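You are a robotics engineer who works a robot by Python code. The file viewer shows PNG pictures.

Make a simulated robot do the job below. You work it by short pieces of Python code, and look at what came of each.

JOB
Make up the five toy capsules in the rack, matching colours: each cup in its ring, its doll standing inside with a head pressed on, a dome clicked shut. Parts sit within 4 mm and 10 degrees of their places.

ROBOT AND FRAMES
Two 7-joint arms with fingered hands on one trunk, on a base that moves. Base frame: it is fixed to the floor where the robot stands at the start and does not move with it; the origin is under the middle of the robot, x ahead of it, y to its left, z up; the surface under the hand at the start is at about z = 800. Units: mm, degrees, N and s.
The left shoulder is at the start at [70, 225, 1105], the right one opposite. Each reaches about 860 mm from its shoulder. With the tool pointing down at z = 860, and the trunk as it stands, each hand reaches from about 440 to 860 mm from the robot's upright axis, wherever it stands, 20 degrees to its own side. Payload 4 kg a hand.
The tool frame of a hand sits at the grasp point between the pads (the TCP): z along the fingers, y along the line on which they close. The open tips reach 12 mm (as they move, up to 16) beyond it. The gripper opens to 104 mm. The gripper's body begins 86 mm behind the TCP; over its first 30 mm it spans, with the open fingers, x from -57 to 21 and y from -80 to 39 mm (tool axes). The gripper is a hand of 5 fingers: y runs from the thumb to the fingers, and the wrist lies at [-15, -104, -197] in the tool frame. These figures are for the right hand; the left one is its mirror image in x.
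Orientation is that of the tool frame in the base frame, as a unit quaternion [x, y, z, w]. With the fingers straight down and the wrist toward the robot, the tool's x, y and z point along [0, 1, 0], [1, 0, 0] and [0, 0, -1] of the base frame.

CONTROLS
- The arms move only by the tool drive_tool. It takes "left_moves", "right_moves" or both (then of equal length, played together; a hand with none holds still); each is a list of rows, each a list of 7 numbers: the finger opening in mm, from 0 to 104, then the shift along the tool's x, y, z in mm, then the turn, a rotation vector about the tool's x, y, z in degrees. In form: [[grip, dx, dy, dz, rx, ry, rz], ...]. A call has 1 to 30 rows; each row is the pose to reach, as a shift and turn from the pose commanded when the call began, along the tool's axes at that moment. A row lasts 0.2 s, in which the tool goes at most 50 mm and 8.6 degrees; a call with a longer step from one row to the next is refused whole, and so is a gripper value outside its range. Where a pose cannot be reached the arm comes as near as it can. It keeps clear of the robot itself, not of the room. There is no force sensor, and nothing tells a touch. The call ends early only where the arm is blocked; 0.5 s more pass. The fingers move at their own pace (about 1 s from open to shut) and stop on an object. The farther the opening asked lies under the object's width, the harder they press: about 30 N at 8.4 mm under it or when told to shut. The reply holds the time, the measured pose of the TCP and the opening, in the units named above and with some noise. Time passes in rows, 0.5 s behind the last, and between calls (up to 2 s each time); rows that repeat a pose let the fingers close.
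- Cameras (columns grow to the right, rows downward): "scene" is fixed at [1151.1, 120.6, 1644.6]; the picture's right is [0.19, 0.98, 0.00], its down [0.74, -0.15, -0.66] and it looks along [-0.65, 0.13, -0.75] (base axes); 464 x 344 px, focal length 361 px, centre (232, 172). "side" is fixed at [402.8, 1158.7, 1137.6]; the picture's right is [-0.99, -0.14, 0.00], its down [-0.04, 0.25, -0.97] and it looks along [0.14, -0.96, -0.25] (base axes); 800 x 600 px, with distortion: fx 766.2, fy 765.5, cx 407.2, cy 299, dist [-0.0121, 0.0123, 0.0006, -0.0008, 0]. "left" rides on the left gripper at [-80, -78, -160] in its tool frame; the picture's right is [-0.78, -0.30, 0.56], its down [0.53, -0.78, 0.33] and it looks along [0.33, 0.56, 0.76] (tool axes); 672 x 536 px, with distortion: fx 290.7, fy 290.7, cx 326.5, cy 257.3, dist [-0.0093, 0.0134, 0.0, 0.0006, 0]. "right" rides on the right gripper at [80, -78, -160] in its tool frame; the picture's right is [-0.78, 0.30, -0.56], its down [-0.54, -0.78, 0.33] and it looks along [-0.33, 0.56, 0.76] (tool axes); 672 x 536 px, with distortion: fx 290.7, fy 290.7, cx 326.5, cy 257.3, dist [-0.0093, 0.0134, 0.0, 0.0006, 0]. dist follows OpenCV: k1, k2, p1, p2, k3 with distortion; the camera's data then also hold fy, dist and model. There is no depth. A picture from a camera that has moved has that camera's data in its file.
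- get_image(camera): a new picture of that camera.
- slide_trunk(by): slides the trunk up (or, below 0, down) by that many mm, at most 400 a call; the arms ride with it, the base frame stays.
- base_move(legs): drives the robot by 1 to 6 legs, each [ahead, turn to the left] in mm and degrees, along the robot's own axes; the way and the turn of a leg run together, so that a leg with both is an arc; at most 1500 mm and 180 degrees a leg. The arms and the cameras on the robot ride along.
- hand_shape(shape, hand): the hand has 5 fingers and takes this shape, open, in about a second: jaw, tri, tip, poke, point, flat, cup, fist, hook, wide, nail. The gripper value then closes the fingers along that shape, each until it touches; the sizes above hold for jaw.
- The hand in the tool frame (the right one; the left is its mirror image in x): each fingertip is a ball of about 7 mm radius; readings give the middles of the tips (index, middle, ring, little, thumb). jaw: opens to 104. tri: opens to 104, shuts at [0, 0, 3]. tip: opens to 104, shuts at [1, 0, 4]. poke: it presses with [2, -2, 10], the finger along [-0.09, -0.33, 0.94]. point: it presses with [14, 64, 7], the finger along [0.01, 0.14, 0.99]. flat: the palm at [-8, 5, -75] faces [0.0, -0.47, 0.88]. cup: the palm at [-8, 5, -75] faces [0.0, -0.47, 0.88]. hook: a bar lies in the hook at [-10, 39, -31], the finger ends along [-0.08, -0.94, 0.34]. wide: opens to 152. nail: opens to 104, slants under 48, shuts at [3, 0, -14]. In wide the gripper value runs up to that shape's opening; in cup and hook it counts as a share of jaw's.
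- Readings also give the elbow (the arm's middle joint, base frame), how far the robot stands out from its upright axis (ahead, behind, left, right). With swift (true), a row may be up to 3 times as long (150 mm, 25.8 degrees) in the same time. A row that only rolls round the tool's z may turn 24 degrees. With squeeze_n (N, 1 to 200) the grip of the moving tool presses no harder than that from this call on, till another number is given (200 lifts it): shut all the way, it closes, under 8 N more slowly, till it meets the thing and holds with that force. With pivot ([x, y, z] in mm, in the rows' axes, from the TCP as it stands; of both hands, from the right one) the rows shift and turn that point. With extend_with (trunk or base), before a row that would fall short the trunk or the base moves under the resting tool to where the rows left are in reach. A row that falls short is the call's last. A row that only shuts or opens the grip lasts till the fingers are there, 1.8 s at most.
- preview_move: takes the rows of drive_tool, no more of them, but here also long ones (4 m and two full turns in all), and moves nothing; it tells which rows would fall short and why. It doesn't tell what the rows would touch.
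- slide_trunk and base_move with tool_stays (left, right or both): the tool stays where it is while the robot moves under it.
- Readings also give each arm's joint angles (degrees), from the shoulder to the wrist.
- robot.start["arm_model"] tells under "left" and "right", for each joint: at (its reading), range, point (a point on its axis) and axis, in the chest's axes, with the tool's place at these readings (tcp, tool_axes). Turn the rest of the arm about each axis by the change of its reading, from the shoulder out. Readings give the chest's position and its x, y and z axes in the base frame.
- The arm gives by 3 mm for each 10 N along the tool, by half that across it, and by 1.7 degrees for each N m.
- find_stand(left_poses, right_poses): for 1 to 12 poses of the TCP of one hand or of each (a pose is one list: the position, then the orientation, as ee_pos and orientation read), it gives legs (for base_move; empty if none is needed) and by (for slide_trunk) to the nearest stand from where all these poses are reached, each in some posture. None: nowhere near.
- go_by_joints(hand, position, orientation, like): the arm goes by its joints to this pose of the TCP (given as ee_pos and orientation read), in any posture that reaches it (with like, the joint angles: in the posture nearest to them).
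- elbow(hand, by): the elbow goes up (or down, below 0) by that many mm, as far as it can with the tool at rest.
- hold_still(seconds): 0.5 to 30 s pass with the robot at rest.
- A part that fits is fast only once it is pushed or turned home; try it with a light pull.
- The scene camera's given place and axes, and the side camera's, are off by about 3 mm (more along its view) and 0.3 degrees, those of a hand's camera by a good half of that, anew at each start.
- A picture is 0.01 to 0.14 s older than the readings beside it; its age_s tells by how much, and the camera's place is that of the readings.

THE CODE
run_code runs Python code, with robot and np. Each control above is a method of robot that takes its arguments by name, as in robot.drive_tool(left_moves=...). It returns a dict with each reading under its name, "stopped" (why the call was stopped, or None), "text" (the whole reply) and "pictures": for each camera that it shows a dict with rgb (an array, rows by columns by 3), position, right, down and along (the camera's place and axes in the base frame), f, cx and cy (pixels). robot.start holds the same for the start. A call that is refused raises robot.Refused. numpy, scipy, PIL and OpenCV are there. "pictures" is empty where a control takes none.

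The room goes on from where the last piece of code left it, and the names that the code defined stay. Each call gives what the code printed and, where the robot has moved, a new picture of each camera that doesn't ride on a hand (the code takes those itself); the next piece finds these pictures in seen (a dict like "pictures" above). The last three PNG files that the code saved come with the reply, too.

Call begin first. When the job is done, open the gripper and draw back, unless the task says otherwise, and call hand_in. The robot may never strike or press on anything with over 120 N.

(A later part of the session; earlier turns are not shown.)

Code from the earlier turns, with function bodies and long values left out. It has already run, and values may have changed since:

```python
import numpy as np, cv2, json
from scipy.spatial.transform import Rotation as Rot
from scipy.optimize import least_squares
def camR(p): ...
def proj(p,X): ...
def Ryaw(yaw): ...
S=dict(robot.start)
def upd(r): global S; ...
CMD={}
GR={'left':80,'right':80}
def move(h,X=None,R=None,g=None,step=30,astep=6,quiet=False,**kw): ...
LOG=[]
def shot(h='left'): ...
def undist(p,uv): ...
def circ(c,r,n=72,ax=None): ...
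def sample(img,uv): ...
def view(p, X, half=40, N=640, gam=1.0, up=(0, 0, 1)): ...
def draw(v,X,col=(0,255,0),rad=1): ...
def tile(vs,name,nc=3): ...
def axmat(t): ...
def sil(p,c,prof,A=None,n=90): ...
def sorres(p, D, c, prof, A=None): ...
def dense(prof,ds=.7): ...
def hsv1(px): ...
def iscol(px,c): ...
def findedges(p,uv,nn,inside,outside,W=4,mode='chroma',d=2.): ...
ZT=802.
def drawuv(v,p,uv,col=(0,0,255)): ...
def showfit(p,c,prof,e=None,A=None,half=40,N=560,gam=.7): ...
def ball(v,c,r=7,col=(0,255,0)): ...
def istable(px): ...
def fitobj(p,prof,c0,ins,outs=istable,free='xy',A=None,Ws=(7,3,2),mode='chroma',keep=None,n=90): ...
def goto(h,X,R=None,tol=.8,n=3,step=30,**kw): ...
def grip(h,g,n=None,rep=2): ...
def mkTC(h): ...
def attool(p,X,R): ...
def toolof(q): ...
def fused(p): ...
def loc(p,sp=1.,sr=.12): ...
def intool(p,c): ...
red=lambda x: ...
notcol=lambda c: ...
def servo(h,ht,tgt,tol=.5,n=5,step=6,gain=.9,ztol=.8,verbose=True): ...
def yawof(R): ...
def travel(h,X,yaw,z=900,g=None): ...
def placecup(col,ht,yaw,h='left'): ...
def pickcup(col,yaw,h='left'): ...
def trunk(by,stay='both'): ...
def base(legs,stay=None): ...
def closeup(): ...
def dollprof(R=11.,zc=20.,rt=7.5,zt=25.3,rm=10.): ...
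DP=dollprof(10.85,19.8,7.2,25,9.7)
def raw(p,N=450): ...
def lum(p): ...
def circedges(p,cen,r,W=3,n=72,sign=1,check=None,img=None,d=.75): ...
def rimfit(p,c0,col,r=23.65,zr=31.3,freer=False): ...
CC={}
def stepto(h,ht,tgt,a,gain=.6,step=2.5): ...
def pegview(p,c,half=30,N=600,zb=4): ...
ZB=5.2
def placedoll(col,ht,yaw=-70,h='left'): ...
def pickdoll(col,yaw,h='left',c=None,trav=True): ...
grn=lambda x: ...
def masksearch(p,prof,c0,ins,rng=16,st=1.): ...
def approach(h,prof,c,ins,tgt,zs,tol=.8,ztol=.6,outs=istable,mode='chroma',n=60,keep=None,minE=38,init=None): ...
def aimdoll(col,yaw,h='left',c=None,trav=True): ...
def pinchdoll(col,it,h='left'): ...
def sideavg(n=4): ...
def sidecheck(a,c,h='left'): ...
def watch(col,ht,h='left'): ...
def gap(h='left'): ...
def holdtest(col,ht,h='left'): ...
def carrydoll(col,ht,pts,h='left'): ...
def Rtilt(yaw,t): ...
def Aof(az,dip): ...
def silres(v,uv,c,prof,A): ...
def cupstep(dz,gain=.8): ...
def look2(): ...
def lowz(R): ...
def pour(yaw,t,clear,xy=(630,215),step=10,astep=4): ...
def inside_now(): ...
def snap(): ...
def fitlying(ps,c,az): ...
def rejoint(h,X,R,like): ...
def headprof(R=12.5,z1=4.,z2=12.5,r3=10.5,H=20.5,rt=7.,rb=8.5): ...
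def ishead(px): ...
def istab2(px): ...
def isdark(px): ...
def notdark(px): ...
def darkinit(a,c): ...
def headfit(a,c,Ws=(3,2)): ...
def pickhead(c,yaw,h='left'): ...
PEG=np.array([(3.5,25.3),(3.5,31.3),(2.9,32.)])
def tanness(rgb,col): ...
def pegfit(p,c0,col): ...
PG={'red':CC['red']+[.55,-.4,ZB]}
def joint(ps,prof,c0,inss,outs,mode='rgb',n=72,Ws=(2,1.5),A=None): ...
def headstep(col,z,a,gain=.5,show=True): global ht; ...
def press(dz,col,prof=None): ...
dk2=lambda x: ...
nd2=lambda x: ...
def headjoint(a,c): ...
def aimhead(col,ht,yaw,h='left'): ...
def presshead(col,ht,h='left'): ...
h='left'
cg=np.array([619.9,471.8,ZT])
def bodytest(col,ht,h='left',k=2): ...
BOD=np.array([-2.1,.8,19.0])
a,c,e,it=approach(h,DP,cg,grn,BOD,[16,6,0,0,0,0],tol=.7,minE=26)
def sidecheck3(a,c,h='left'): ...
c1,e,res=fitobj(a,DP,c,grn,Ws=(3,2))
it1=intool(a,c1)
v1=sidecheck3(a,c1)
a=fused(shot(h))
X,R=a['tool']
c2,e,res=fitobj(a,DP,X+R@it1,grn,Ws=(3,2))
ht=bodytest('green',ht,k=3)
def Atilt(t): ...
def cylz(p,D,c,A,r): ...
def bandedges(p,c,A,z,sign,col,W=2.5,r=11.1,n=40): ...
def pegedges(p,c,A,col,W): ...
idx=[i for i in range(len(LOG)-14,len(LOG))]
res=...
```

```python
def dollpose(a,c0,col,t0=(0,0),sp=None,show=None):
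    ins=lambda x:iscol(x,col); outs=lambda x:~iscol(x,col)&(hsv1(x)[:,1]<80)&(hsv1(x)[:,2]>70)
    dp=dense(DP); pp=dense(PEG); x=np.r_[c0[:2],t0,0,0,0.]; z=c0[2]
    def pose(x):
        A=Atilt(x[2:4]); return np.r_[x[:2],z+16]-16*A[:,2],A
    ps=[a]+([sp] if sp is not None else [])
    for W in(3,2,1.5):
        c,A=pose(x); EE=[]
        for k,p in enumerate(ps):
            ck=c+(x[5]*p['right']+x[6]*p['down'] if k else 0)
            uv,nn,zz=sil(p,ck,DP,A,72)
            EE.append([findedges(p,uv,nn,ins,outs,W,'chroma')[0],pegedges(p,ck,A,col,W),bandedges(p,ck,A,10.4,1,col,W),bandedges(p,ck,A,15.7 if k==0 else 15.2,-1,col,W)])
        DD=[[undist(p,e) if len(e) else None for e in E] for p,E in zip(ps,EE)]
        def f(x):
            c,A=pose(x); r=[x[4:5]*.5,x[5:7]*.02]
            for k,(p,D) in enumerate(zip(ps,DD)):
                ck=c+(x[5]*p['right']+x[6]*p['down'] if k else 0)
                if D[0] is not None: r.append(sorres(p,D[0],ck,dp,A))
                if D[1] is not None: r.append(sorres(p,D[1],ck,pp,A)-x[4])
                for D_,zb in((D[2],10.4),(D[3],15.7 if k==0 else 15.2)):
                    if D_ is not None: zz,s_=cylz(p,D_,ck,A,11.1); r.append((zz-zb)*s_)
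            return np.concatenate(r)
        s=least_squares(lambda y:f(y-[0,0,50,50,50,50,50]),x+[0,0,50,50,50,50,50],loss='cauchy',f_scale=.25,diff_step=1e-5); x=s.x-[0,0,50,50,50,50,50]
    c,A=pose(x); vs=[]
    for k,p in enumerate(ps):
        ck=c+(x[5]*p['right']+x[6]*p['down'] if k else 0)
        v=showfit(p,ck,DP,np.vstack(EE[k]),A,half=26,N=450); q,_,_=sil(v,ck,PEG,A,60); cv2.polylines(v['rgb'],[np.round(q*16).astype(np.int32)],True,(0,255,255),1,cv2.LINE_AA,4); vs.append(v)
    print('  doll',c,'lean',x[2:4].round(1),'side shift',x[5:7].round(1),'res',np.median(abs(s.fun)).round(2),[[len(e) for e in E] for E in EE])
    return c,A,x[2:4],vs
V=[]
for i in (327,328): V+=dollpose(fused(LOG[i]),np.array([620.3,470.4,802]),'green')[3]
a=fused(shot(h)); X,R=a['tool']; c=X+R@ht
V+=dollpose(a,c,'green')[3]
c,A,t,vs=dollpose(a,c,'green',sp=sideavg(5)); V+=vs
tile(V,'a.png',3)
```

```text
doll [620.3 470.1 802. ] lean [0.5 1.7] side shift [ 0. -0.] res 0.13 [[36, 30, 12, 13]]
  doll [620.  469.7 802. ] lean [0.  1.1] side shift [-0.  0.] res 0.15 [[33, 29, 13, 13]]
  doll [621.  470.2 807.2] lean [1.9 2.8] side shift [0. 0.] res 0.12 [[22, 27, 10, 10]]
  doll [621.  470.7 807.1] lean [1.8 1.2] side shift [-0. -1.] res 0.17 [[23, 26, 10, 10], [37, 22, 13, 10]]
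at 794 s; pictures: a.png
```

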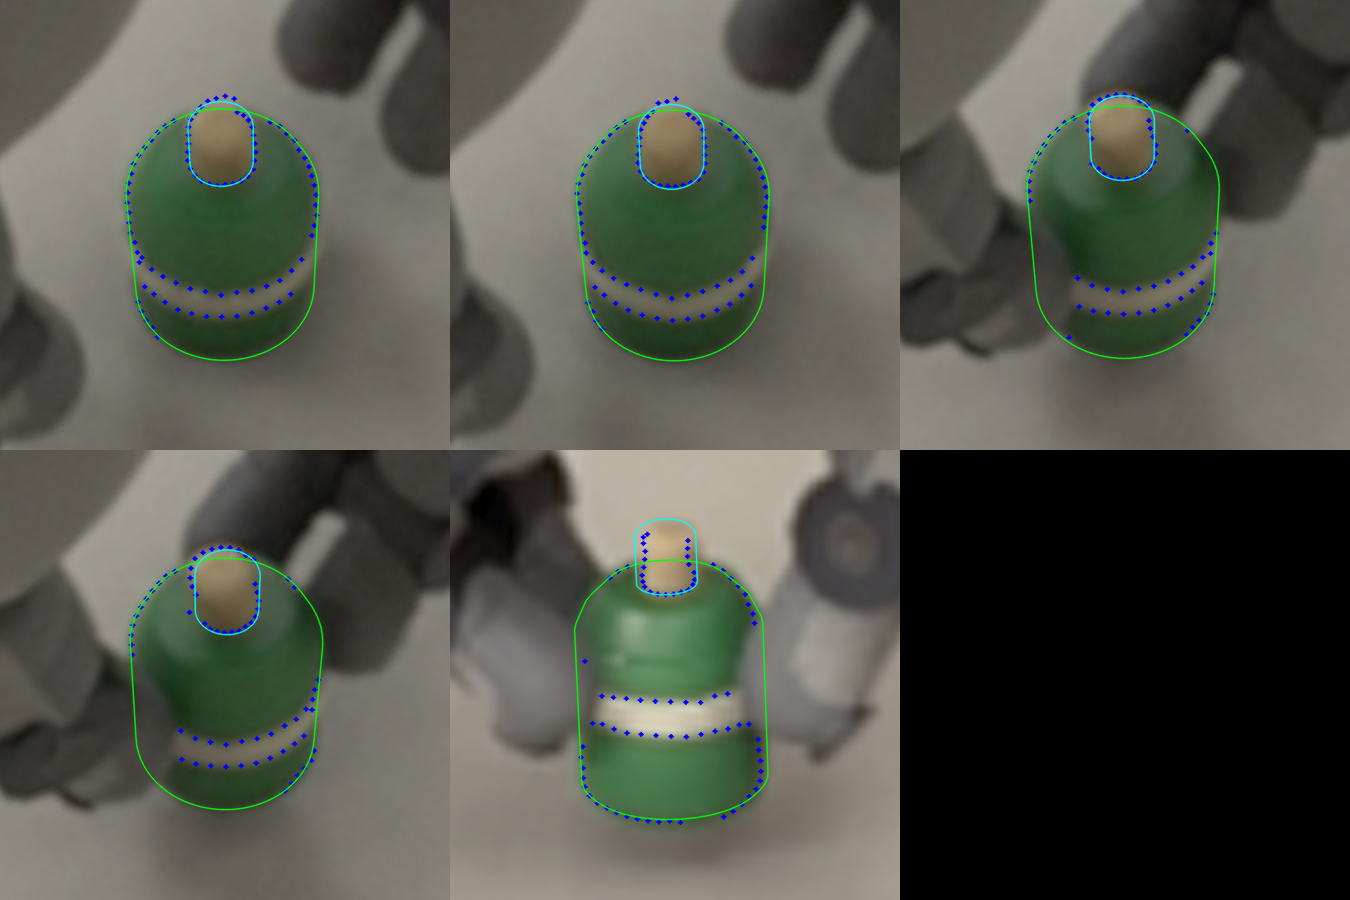

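```python
a=fused(shot(h)); X,R=a['tool']; c,A,t,vs=dollpose(a,X+R@ht,'green'); it0=intool(a,c)
grip(h,0,2,4)
a=fused(shot(h)); X,R=a['tool']; c,A,t,vs2=dollpose(a,X+R@ht,'green'); it1=intool(a,c); s1=sidecheck3(a,c)
grip(h,22,2,4)
a=fused(shot(h)); X,R=a['tool']; c2,e,res=fitobj(a,DP,np.r_[c[:2],ZT],grn,Ws=(3,2)); c3,A,t,vs3=dollpose(a,c2,'green'); s2=sidecheck3(a,c2)
print(it0,it1,intool(a,c2),intool(a,c3),gap())
tile(vs+vs2+vs3,'a.png',3); tile([s1,s2],'b.png',2)
```

```text
doll [621.  470.3 807.1] lean [1.9 2.6] side shift [0. 0.] res 0.15 [[23, 26, 10, 10]]
grip 0 w 16.4 tips [[-7.9, 16.0, 3.6], [7.8, 13.6, 4.7], [-0.4, -16.0, 3.0]] [620.2, 473.5, 826.4]
  doll [620.9 470.1 807.2] lean [2.1 2.6] side shift [ 0. -0.] res 0.08 [[24, 30, 10, 10]]
grip 22 w 20.6 tips [[-9.2, 16.7, 3.5], [7.7, 18.4, 3.5], [-0.2, -18.2, 2.4]] [620.2, 473.5, 826.4]
  doll [620.5 470.2 802. ] lean [0.3 0.8] side shift [ 0. -0.] res 0.13 [[26, 27, 11, 9]]
[-3.6  1.3 18.9] [-3.7  1.2 18.9] [-3.4  0.8 24.1] [-3.6  0.9 24.1] 34.9
at 797 s; pictures: scene, side, a.png, b.png
```

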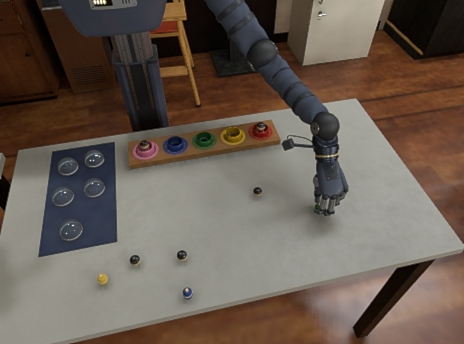

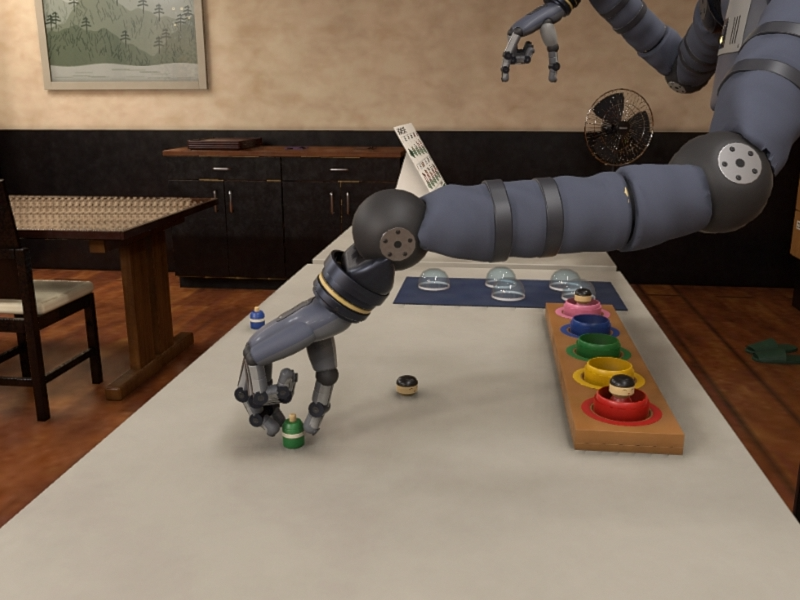

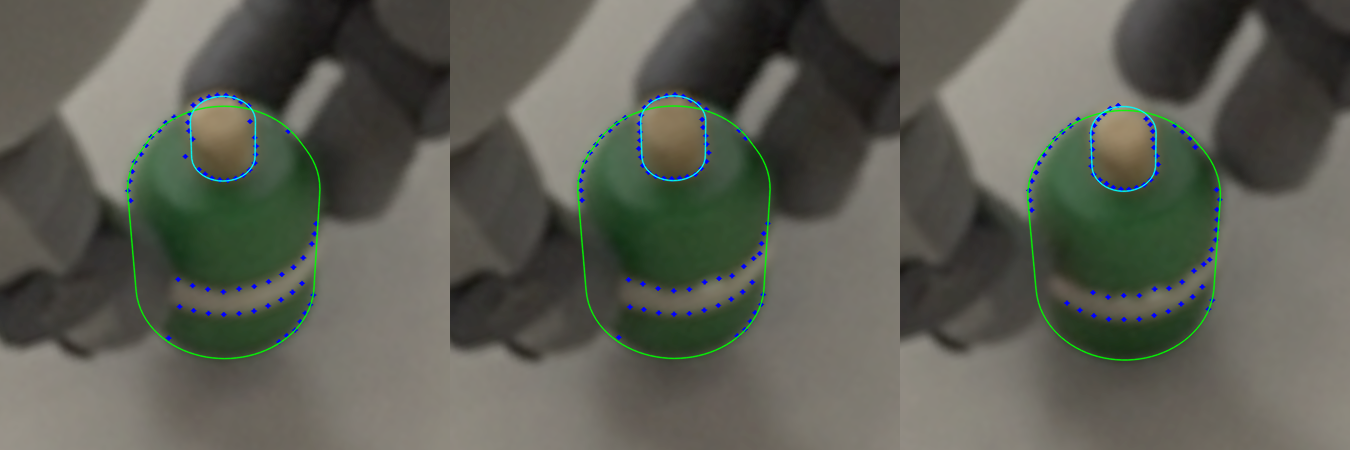

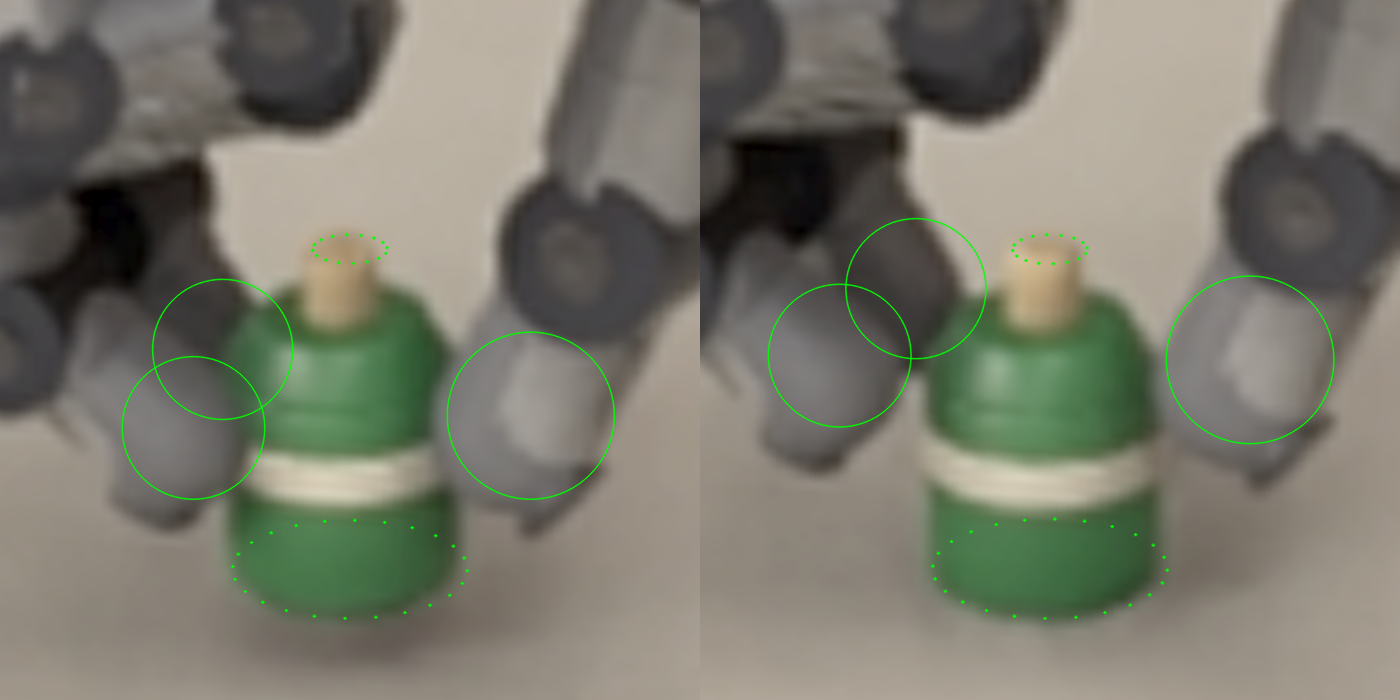

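```python
BOD=np.array([-2.8,1.6,19.5])
def bodygrip(col,c,h='left',zs=(0,0,0,0)):
    ins=lambda x:iscol(x,col)
    a,c,e,it=approach(h,DP,c,ins,BOD,list(zs),tol=.8,ztol=.5,minE=24)
    assert np.linalg.norm((it-BOD)[:2])<1.6 and abs(it[2]-BOD[2])<1.0
    grip(h,27,5,3); grip(h,0,5,4); assert 28<gap()<38
    move(h,CMD[h][0]+[0,0,5],step=2,quiet=True); upd(robot.hold_still(seconds=2.))
    a=fused(shot(h)); X,R=a['tool']; c2,e,res=fitobj(a,DP,X+R@it,ins,Ws=(3,2)); ht=intool(a,c2); print('held',ht,res,len(e),gap())
    h2=bodytest(col,ht,k=1); assert np.linalg.norm(h2-ht)<1 and 28<gap()<38
    return h2
def bodycarry(col,ht,pts,h='left',zl=838):
    move(h,np.r_[CMD[h][0][:2],zl],step=4,quiet=True)
    for x,y,yaw in pts:
        move(h,[x,y,zl],Ryaw(yaw),step=15,astep=4,quiet=True)
        a,h2=watch(col,ht,h); assert gap(h)>28 and np.linalg.norm(h2-ht)<1.5; ht=h2
    move(h,np.r_[CMD[h][0][:2],882],step=10,quiet=True)
    a,h2=watch(col,ht,h); assert gap(h)>28 and np.linalg.norm(h2-ht)<1.; print(np.round(S[h+'_joint angles']),S[h+'_elbow'])
    return h2
grip(h,38,5,3)
ht=bodygrip('green',c2)
ht=bodycarry('green',ht,[(470,420,-20),(410,230,-45)])
a=fused(shot(h)); X,R=a['tool']; c,A,t,vs=dollpose(a,X+R@ht,'green',sp=sideavg(4)); tile(vs,'a.png',2); print(intool(a,c),ht)
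```

```text
grip 38 w 35.4 tips [[-9.1, 26.3, 3.9], [8.0, 24.0, 4.2], [-0.6, -25.9, 2.8]] [620.2, 473.5, 826.4]
   [620.8 470.4 802. ] 0.2 41 [-3.4  1.1 24.1]
   [620.2 468.7 802. ] 0.24 34 [-4.1  0.6 16.8]
   [620.5 469.6 802. ] 0.21 41 [-2.9  2.2 20. ]
grip 27 w 25.0 tips [[-8.2, 19.8, 4.2], [7.5, 20.0, 4.2], [-0.3, -20.4, 2.7]] [619.6, 472.2, 822.9]
grip 0 w 14.0 tips [[-9.1, 14.0, 4.2], [8.9, 14.0, 4.3], [0.6, -15.2, 2.7]] [619.6, 472.1, 823.0]
held [-2.9  0.8 20. ] 0.08984053715291547 35 31.799999999999997
test [-3.   0.6 20. ] [-0.1 -0.2 -0. ] 0.16 36 31.3 [[-9.1, 15.1, 4.7], [-0.5, -16.2, 2.5]]
   in tool [-2.7  0.5 20. ] w 14.7 [[-9.1, 15.1, 4.7], [-0.5, -16.2, 2.5]] z 838.3
   in tool [-2.6  0.5 20. ] w 14.7 [[-9.1, 15.1, 4.7], [-0.5, -16.2, 2.5]] z 841.4
   in tool [-2.8  0.6 20. ] w 14.7 [[-9.1, 15.1, 4.7], [-0.5, -16.2, 2.5]] z 882.1
[ -8.  36.  -6. 119.  50. -68. -24.] [56.4, 417.2, 1030.2]
  doll [407.8 227.7 862.2] lean [0.5 0.3] side shift [-0.2 -0.4] res 0.18 [[30, 27, 5, 0], [36, 25, 13, 8]]
[-2.7  0.4 20. ] [-2.8  0.6 20. ]
at 822 s; pictures: scene, side, c.png, a.png
```

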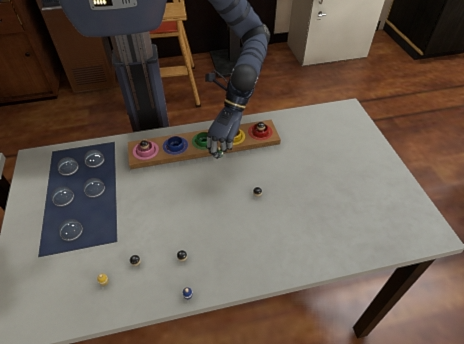

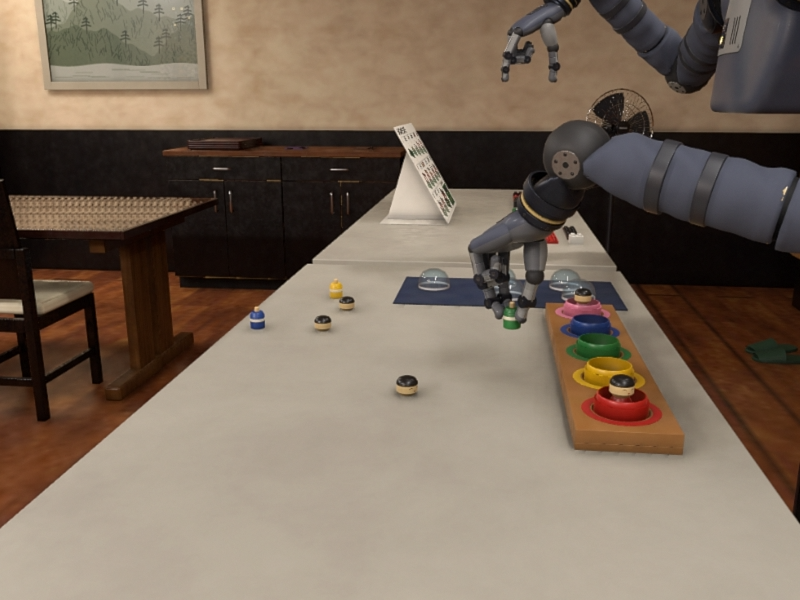

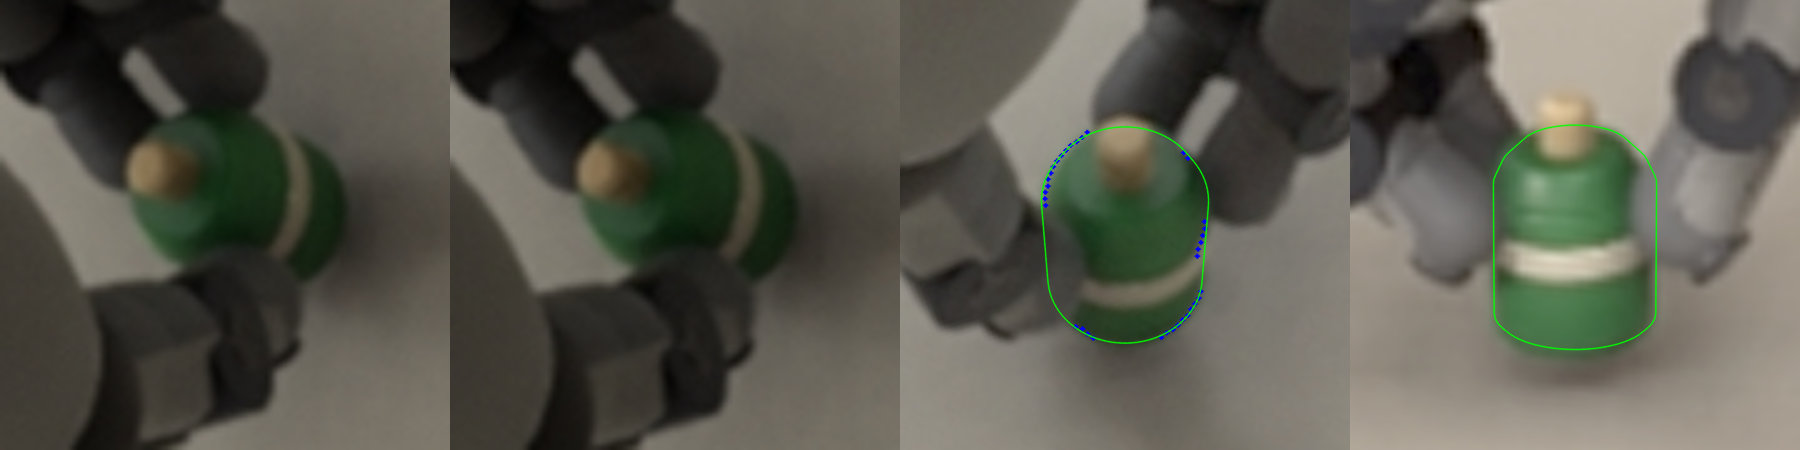

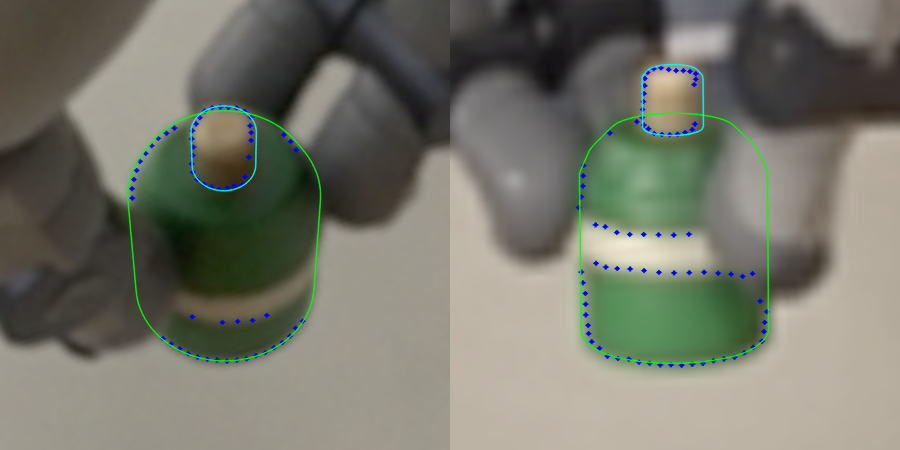

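```python
def aimbody(col,ht,yaw,h='left'):
    R=Ryaw(yaw)
    move(h,np.r_[CC[col][:2],882]+R@[4,2,0],R,step=15,astep=4,quiet=True); assert gap(h)>28
    a=loc(shot(h)); c2,e2,r2,rr=rimfit(a,CC[col],col); print('cup',c2-CC[col],len(e2),r2); assert np.linalg.norm(c2-CC[col])<1.5
    v0=view(a,CC[col]+[0,0,25],40,600,.7); drawuv(v0,a,e2); draw(v0,circ(c2+[0,0,31.3],23.65,40)); draw(v0,circ(c2+[0,0,12],13.3,24),(255,255,0))
    a=servo(h,ht,c2+[0,0,36],tol=1.,ztol=1.5,n=3,gain=.7); assert gap(h)>28
    c3,e2,r2,rr=rimfit(a,CC[col],col); print('cup',c3-CC[col],len(e2),r2)
    a=servo(h,ht,c2+[0,0,23],tol=.6,ztol=.8,n=4,gain=.7); assert gap(h)>28
    c4,e2,r2,rr=rimfit(a,CC[col],col); print('cup',c4-CC[col],len(e2),r2)
    X,Rm=a['tool']; v1=showfit(a,X+Rm@ht,DP,half=40,N=600); draw(v1,circ(c2+[0,0,31.3],23.65,40))
    v2=showfit(sideavg(),X+Rm@ht,DP,half=40,N=600); draw(v2,circ(c2+[0,0,31.3],23.65,40))
    tile([v0,v1,v2],'a.png',3)
    return c2,c3,c4
cs=aimbody('green',ht,-45)
```

```text
cup [0.  0.3 0. ] 50 0.12352093456936707
  servo 0 err [ 3.4 -3.  16.1] corr [-1.5 -0.9 -0.2]
  servo 1 err [0.9 0.4 0.8] corr [-1.4  0.1 -0.3]
  servo 2 err [-0.1 -0.6 -0. ] corr [-1.9  0.2 -0.6]
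cup [-0.1  0.4  0. ] 49 0.2326006971774923
  servo 0 err [-0.1 -0.6 12.9] corr [-2.   0.3 -0.6]
  servo 1 err [-0.4  0.4 -0.1] corr [-1.4  0.3 -0. ]
cup [-0.2  0.6  0. ] 40 0.24887019523346438
at 827 s; pictures: scene, side, a.png
```

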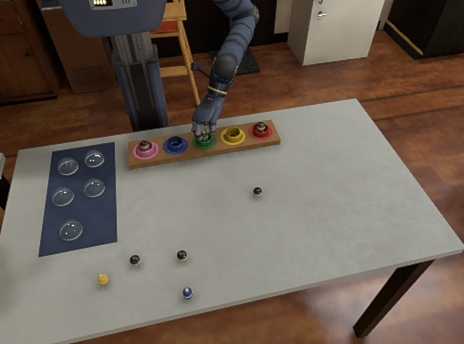

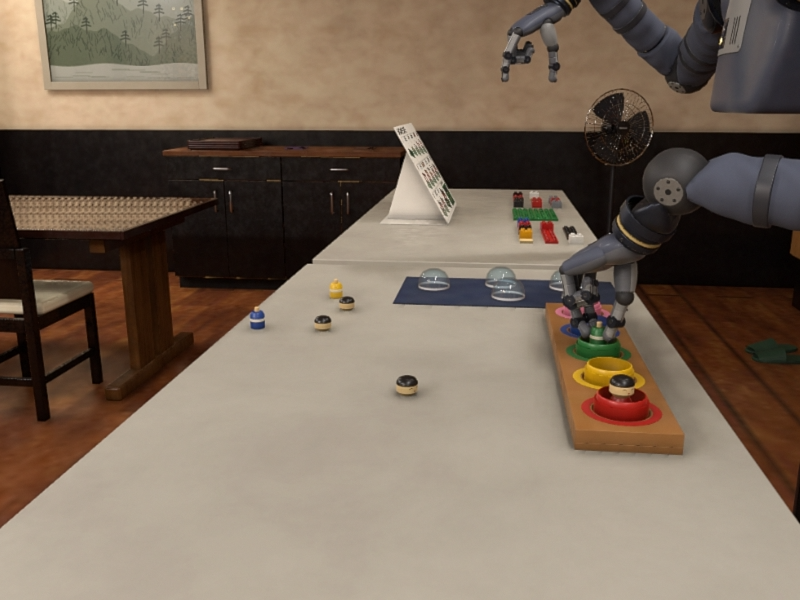

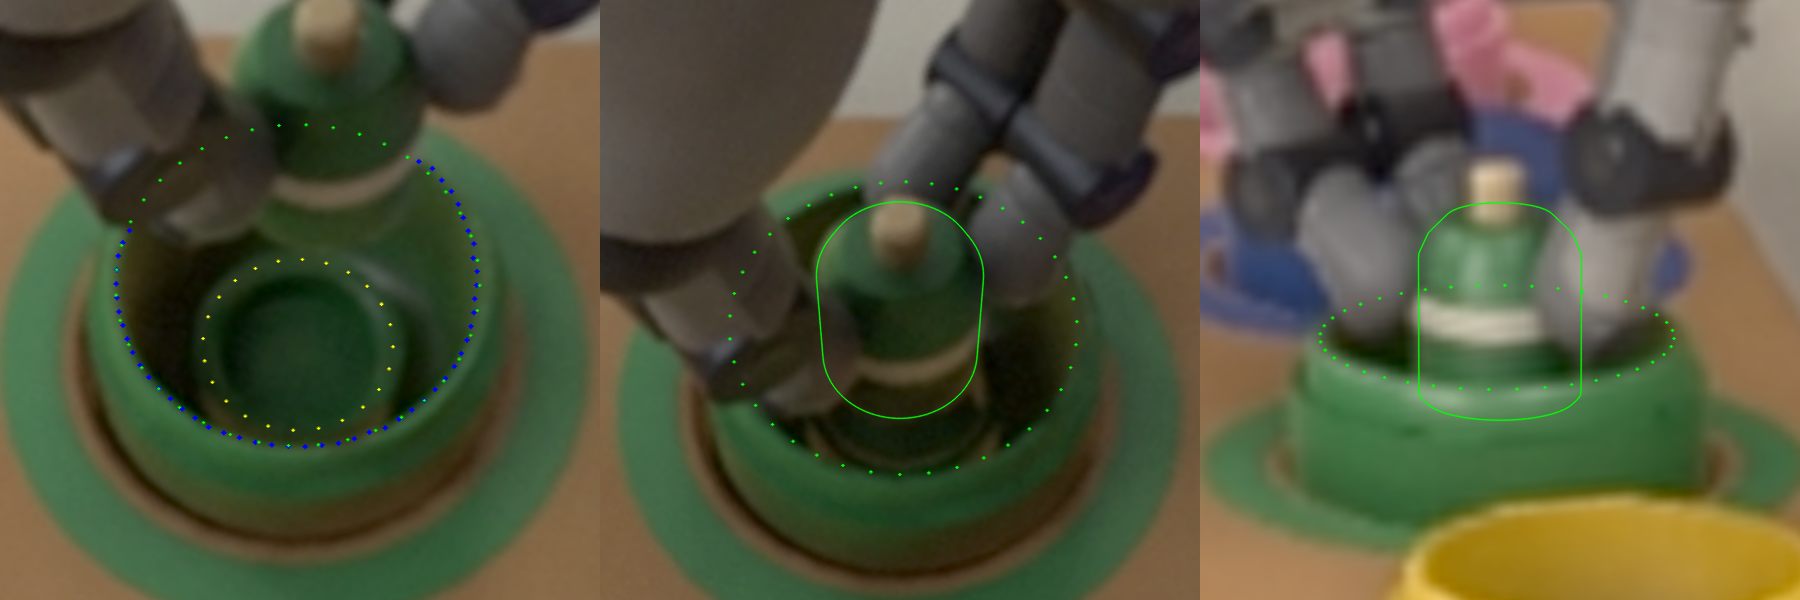

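```python
tg=np.mean(cs,0)
a=loc(shot(h)); print('lag0',CMD[h][0]-a['tool'][0])
for z in (20.5,18.7,18.2):
    a=stepto(h,ht,tg+[0,0,z],a,gain=.6,step=1.5)
X,Rm=a['tool']; print(X+Rm@ht-tg,gap())
c4,e2,r2,rr=rimfit(a,CC['green'],'green'); print('cup',c4-tg,len(e2),r2)
v1=showfit(a,X+Rm@ht,DP,half=35,N=800); draw(v1,circ(tg+[0,0,31.3],23.65,40))
v2=showfit(sideavg(),X+Rm@ht,DP,half=35,N=800); draw(v2,circ(tg+[0,0,31.3],23.65,40))
tile([v1,v2],'a.png',2)
```

```text
lag0 [ 0.2  0.5 -0.1]
  step err [ 0.   0.5 -0.6] w 14.8 cmd-tool [0.1 0.2 0.5]
  step err [-0.1  0.4 -0.1] w 14.8 cmd-tool [ 0.2 -0.   0.6]
  step err [-0.   0.3  0.5] w 14.8 cmd-tool [ 0.2 -0.2  0.1]
[-0.   0.3 18.7] 31.299999999999997
cup [ 0.1  0.5 -0. ] 41 0.22874212310954226
at 828 s; pictures: scene, side, a.png
```

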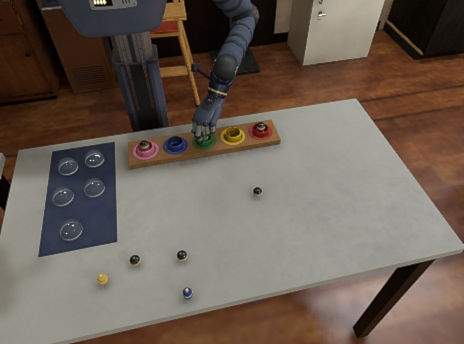

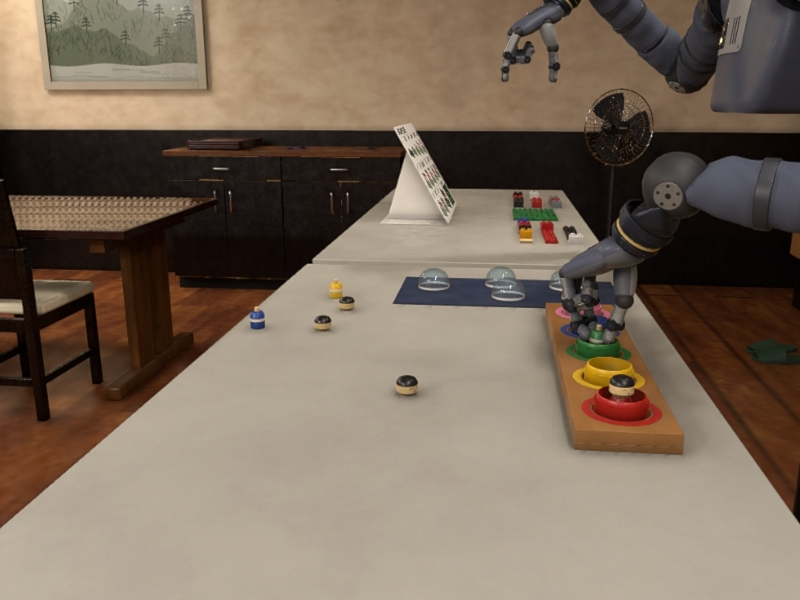

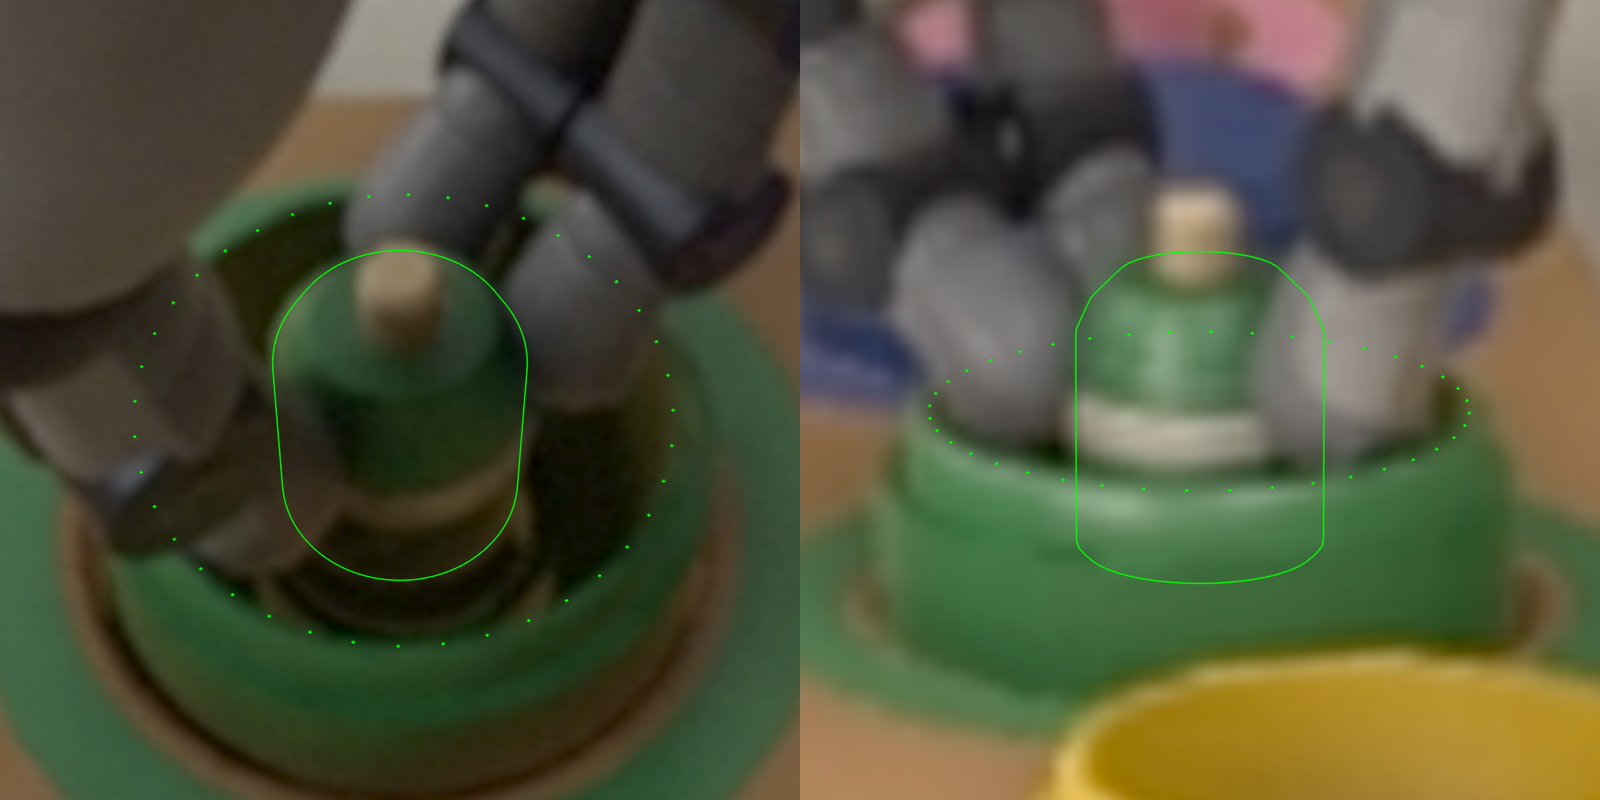

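```python
def letgo(col,tg,h='left'):
    grip(h,0,2,4); grip(h,22.5,2,4)
    a=loc(shot(h)); vs=[pegview(a,tg,N=450,zb=ZB)]
    move(h,CMD[h][0]+[0,0,8],step=3,quiet=True); grip(h,30,5,2); move(h,CMD[h][0]+[0,0,22],step=6,quiet=True); grip(h,50,7,3)
    a=loc(shot(h)); c,e,res,dr=pegfit(a,tg+[0,0,ZB],col); c2=rimfit(a,tg,col)[0]; print('peg',c-tg,res,len(e),'cup',c2-tg)
    tile(vs+[pegview(a,tg,N=450,zb=ZB),showfit(a,c,PEG,e,half=20,N=450,gam=.6),pegview(sideavg(),tg,N=450,zb=ZB)],'b.png',4)
    CC[col]=c2; PG[col]=c
letgo('green',tg)
```

```text
grip 0 w 14.8 tips [[-9.1, 15.1, 4.7], [8.5, 14.4, 3.9], [-0.5, -16.2, 2.5]] [299.2, 198.0, 849.3]
grip 22.5 w 21.9 tips [[-8.6, 18.3, 3.6], [8.2, 17.3, 3.5], [0.7, -19.5, 3.4]] [299.1, 197.8, 850.1]
grip 30 w 30.0 tips [[-8.2, 21.2, 3.9], [7.3, 22.1, 3.6], [-0.1, -22.4, 3.0]] [299.7, 198.6, 856.2]
grip 50 w 49.0 tips [[-7.7, 32.0, 4.6], [7.4, 31.8, 4.5], [0.7, -33.0, 2.2]] [299.8, 198.6, 877.6]
peg [-0.2  1.   5.2] 0.10043723405508169 30 cup [0.6 0.9 0. ]
at 836 s; pictures: scene, side, b.png
```

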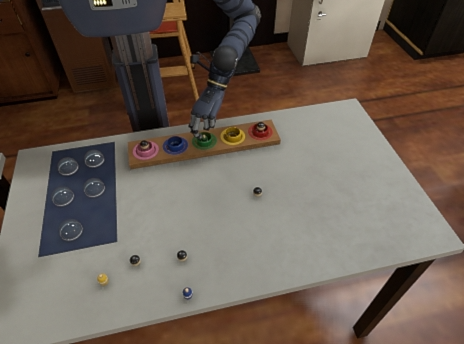

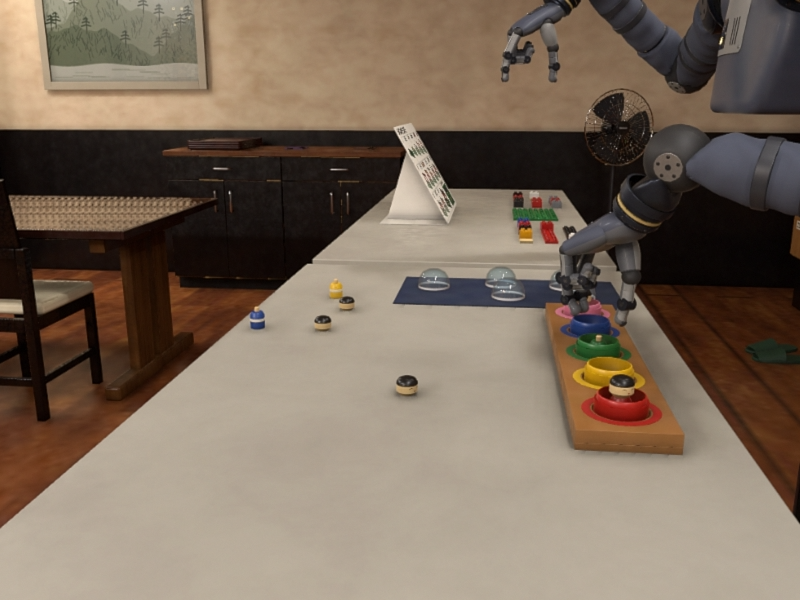

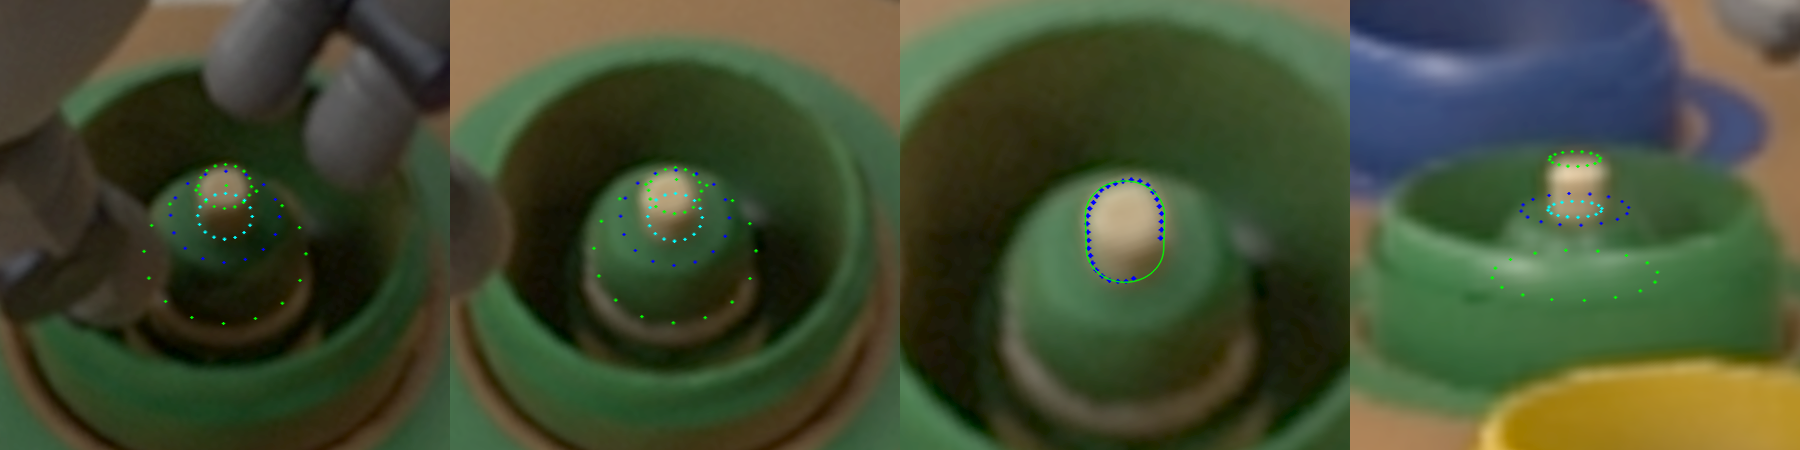

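```python
ht=pickhead(np.array([527.5,319.4]),-10)
h1,h3=aimhead('green',ht,-45); print(h1,h3)
```

```text
[528.6 317.8 802. ] 0.11 53 [-1.3  0.9 41.7]
   [527.6 317.6 802. ] 0.06 49 [-1.3  0.1 25.5]
   [527.2 317.3 802. ] 0.06 48 [-2.5  0.8 13.4]
grip 32 w 30.6 tips [[-8.4, 22.4, 4.4], [8.1, 22.6, 3.8], [0.7, -24.1, 2.9]] [527.5, 319.6, 815.9]
grip 0 w 18.7 tips [[-7.9, 14.9, 4.6], [9.0, 14.7, 4.1], [0.2, -19.5, 2.9]] [527.5, 319.6, 815.9]
held [-1.7 -0.4 13.4] 0.14740809047465156 33 32.6
peg [-1.   0.   5.2] 0.08377056933648266 -0.17279219428907275 30 cup [-0.1 -0.   0. ]
  servo 0 err [ 0.5 -0.8  5.2] corr [-0.6 -0.5 -0.2]
  servo 1 err [-0.6  0.4  0.1] corr [-2.  -0.1 -0.2]
in tool [-1.8 -0.6 13.4] [-1.5 -0.4 13.8] [34, 36]
[-1.8 -0.6 13.4] [-1.5 -0.4 13.8]
at 853 s; pictures: scene, side, a.png, b.png
```

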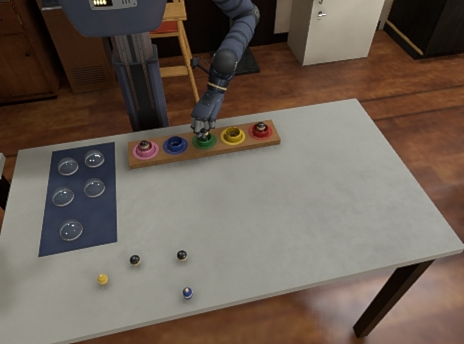

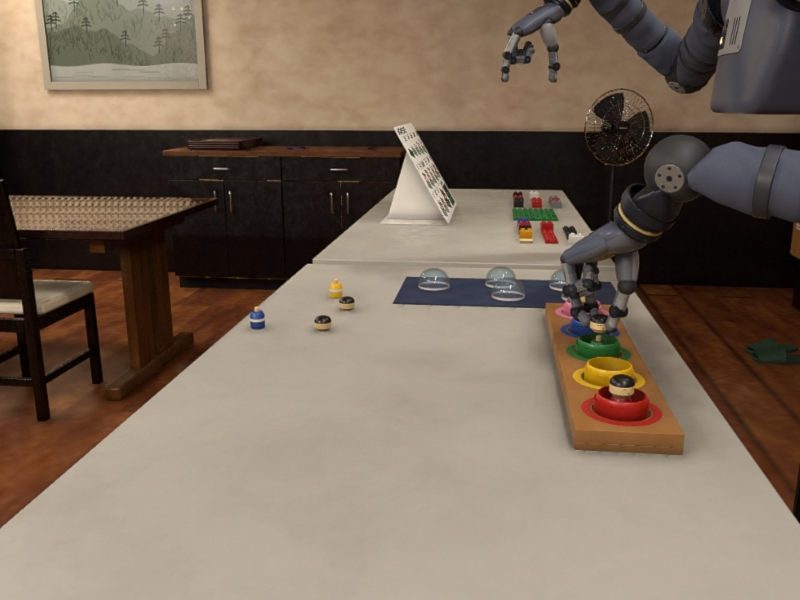

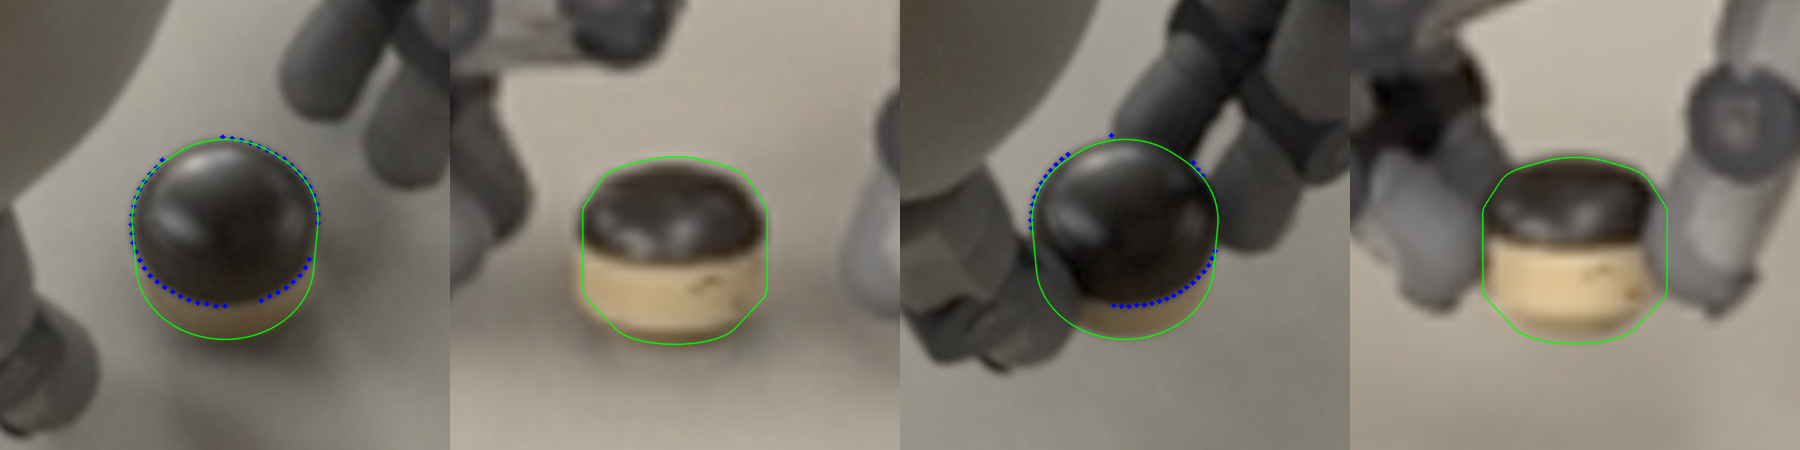

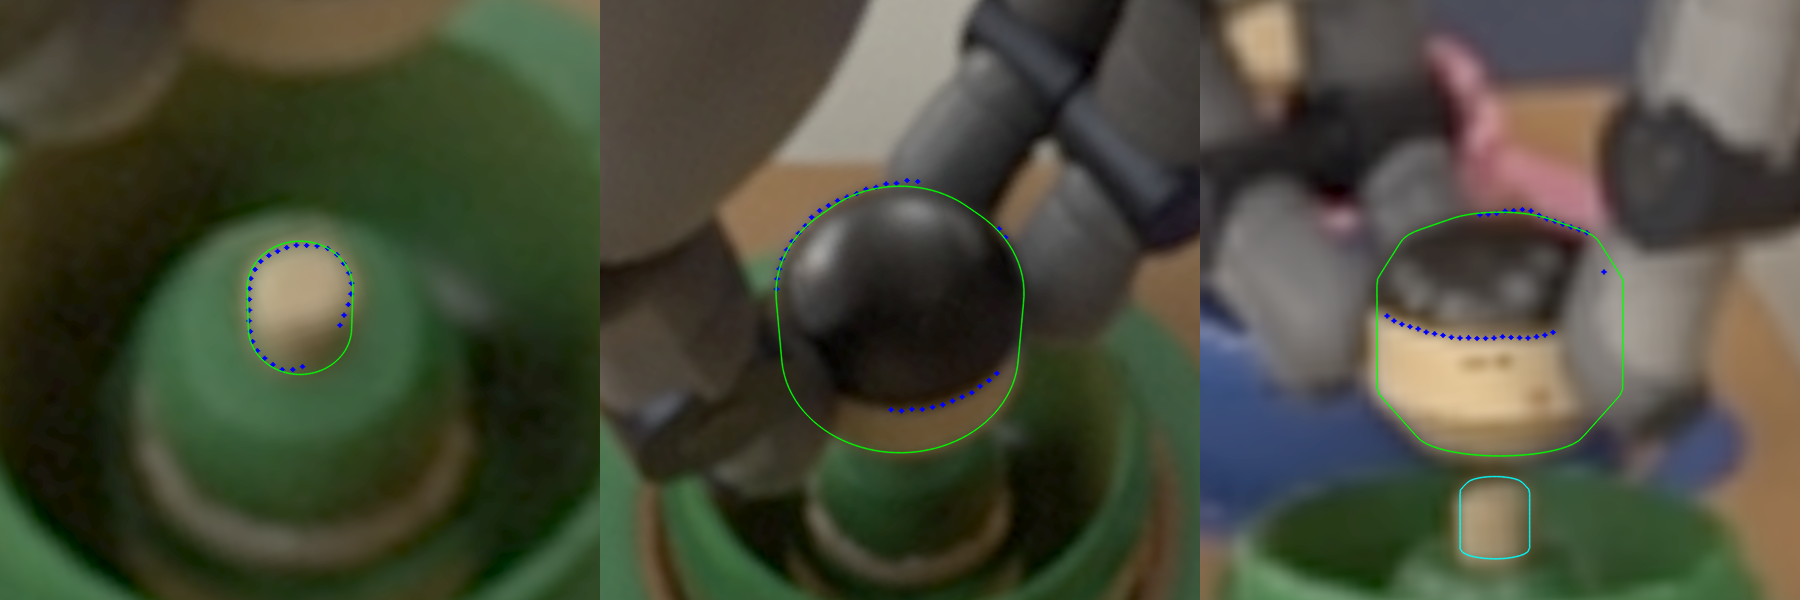

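```python
presshead('green',(h1+h3)/2)
```

```text
aim [-0.3  0.3 33.4]
  lag -0.6 tool-based [-0.5 -0.5 31.6] seen [-0.4 -0.3 31.6] gap 32.9
  lag -0.9 tool-based [-0.4 -0.6 29.6] seen [-0.1 -0.8 30.1] gap 35.1
grip 0 w 16.7 tips [[-8.0, 13.7, 3.4], [8.2, 14.0, 3.8], [0.7, -17.4, 3.2]] [298.3, 197.4, 858.0]
  lag -1.7 tool-based [-0.1 -0.4 28.9] seen [-0.1 -0.  29.5] gap 31.1
  lag -2.1 tool-based [ 0.8 -0.9 27.9] seen [ 0.5 -0.4 28.9] gap 31.1
  lag -2.4 tool-based [ 0.5 -0.6 26.6] seen [ 0.1  0.2 27.5] gap 31.1
  lag -3.1 tool-based [ 0.8 -1.4 25.9] seen [ 0.4 -0.2 27. ] gap 31.1
  lag -2.5 tool-based [ 1.3 -1.1 23.7] seen [ 1.4 -1.4 24.8] gap 31.1
  lag -4.2 tool-based [ 1.3 -0.9 24. ] seen [ 1.7 -1.9 24.6] gap 31.1
  lag -5.1 tool-based [ 1.4 -1.  23.4] seen [ 1.7 -1.4 24.5] gap 31.2
  lag -0.1 tool-based [-0.   0.3 28.4] seen [-0.1  0.6 28.4] gap 30.9
  lag 0.2 tool-based [ 0.3  0.  24.4] seen [ 0.6 -0.9 24.6] gap 30.9
grip 0 w 17.0 tips [[-7.8, 15.5, 3.8], [9.2, 13.9, 3.9], [-1.0, -17.6, 3.3]] [300.0, 196.4, 853.4]
grip 32 w 30.3 tips [[-9.1, 22.9, 3.7], [8.7, 23.3, 4.9], [-0.4, -23.5, 2.5]] [300.0, 196.4, 853.2]
grip 50 w 47.7 tips [[-9.3, 32.5, 4.1], [8.6, 31.5, 4.4], [0.5, -33.4, 3.3]] [298.8, 198.6, 887.5]
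final [-0.   0.3 24.8] [-1.   0.3 30. ]
at 870 s; pictures: scene, side, a.png
```

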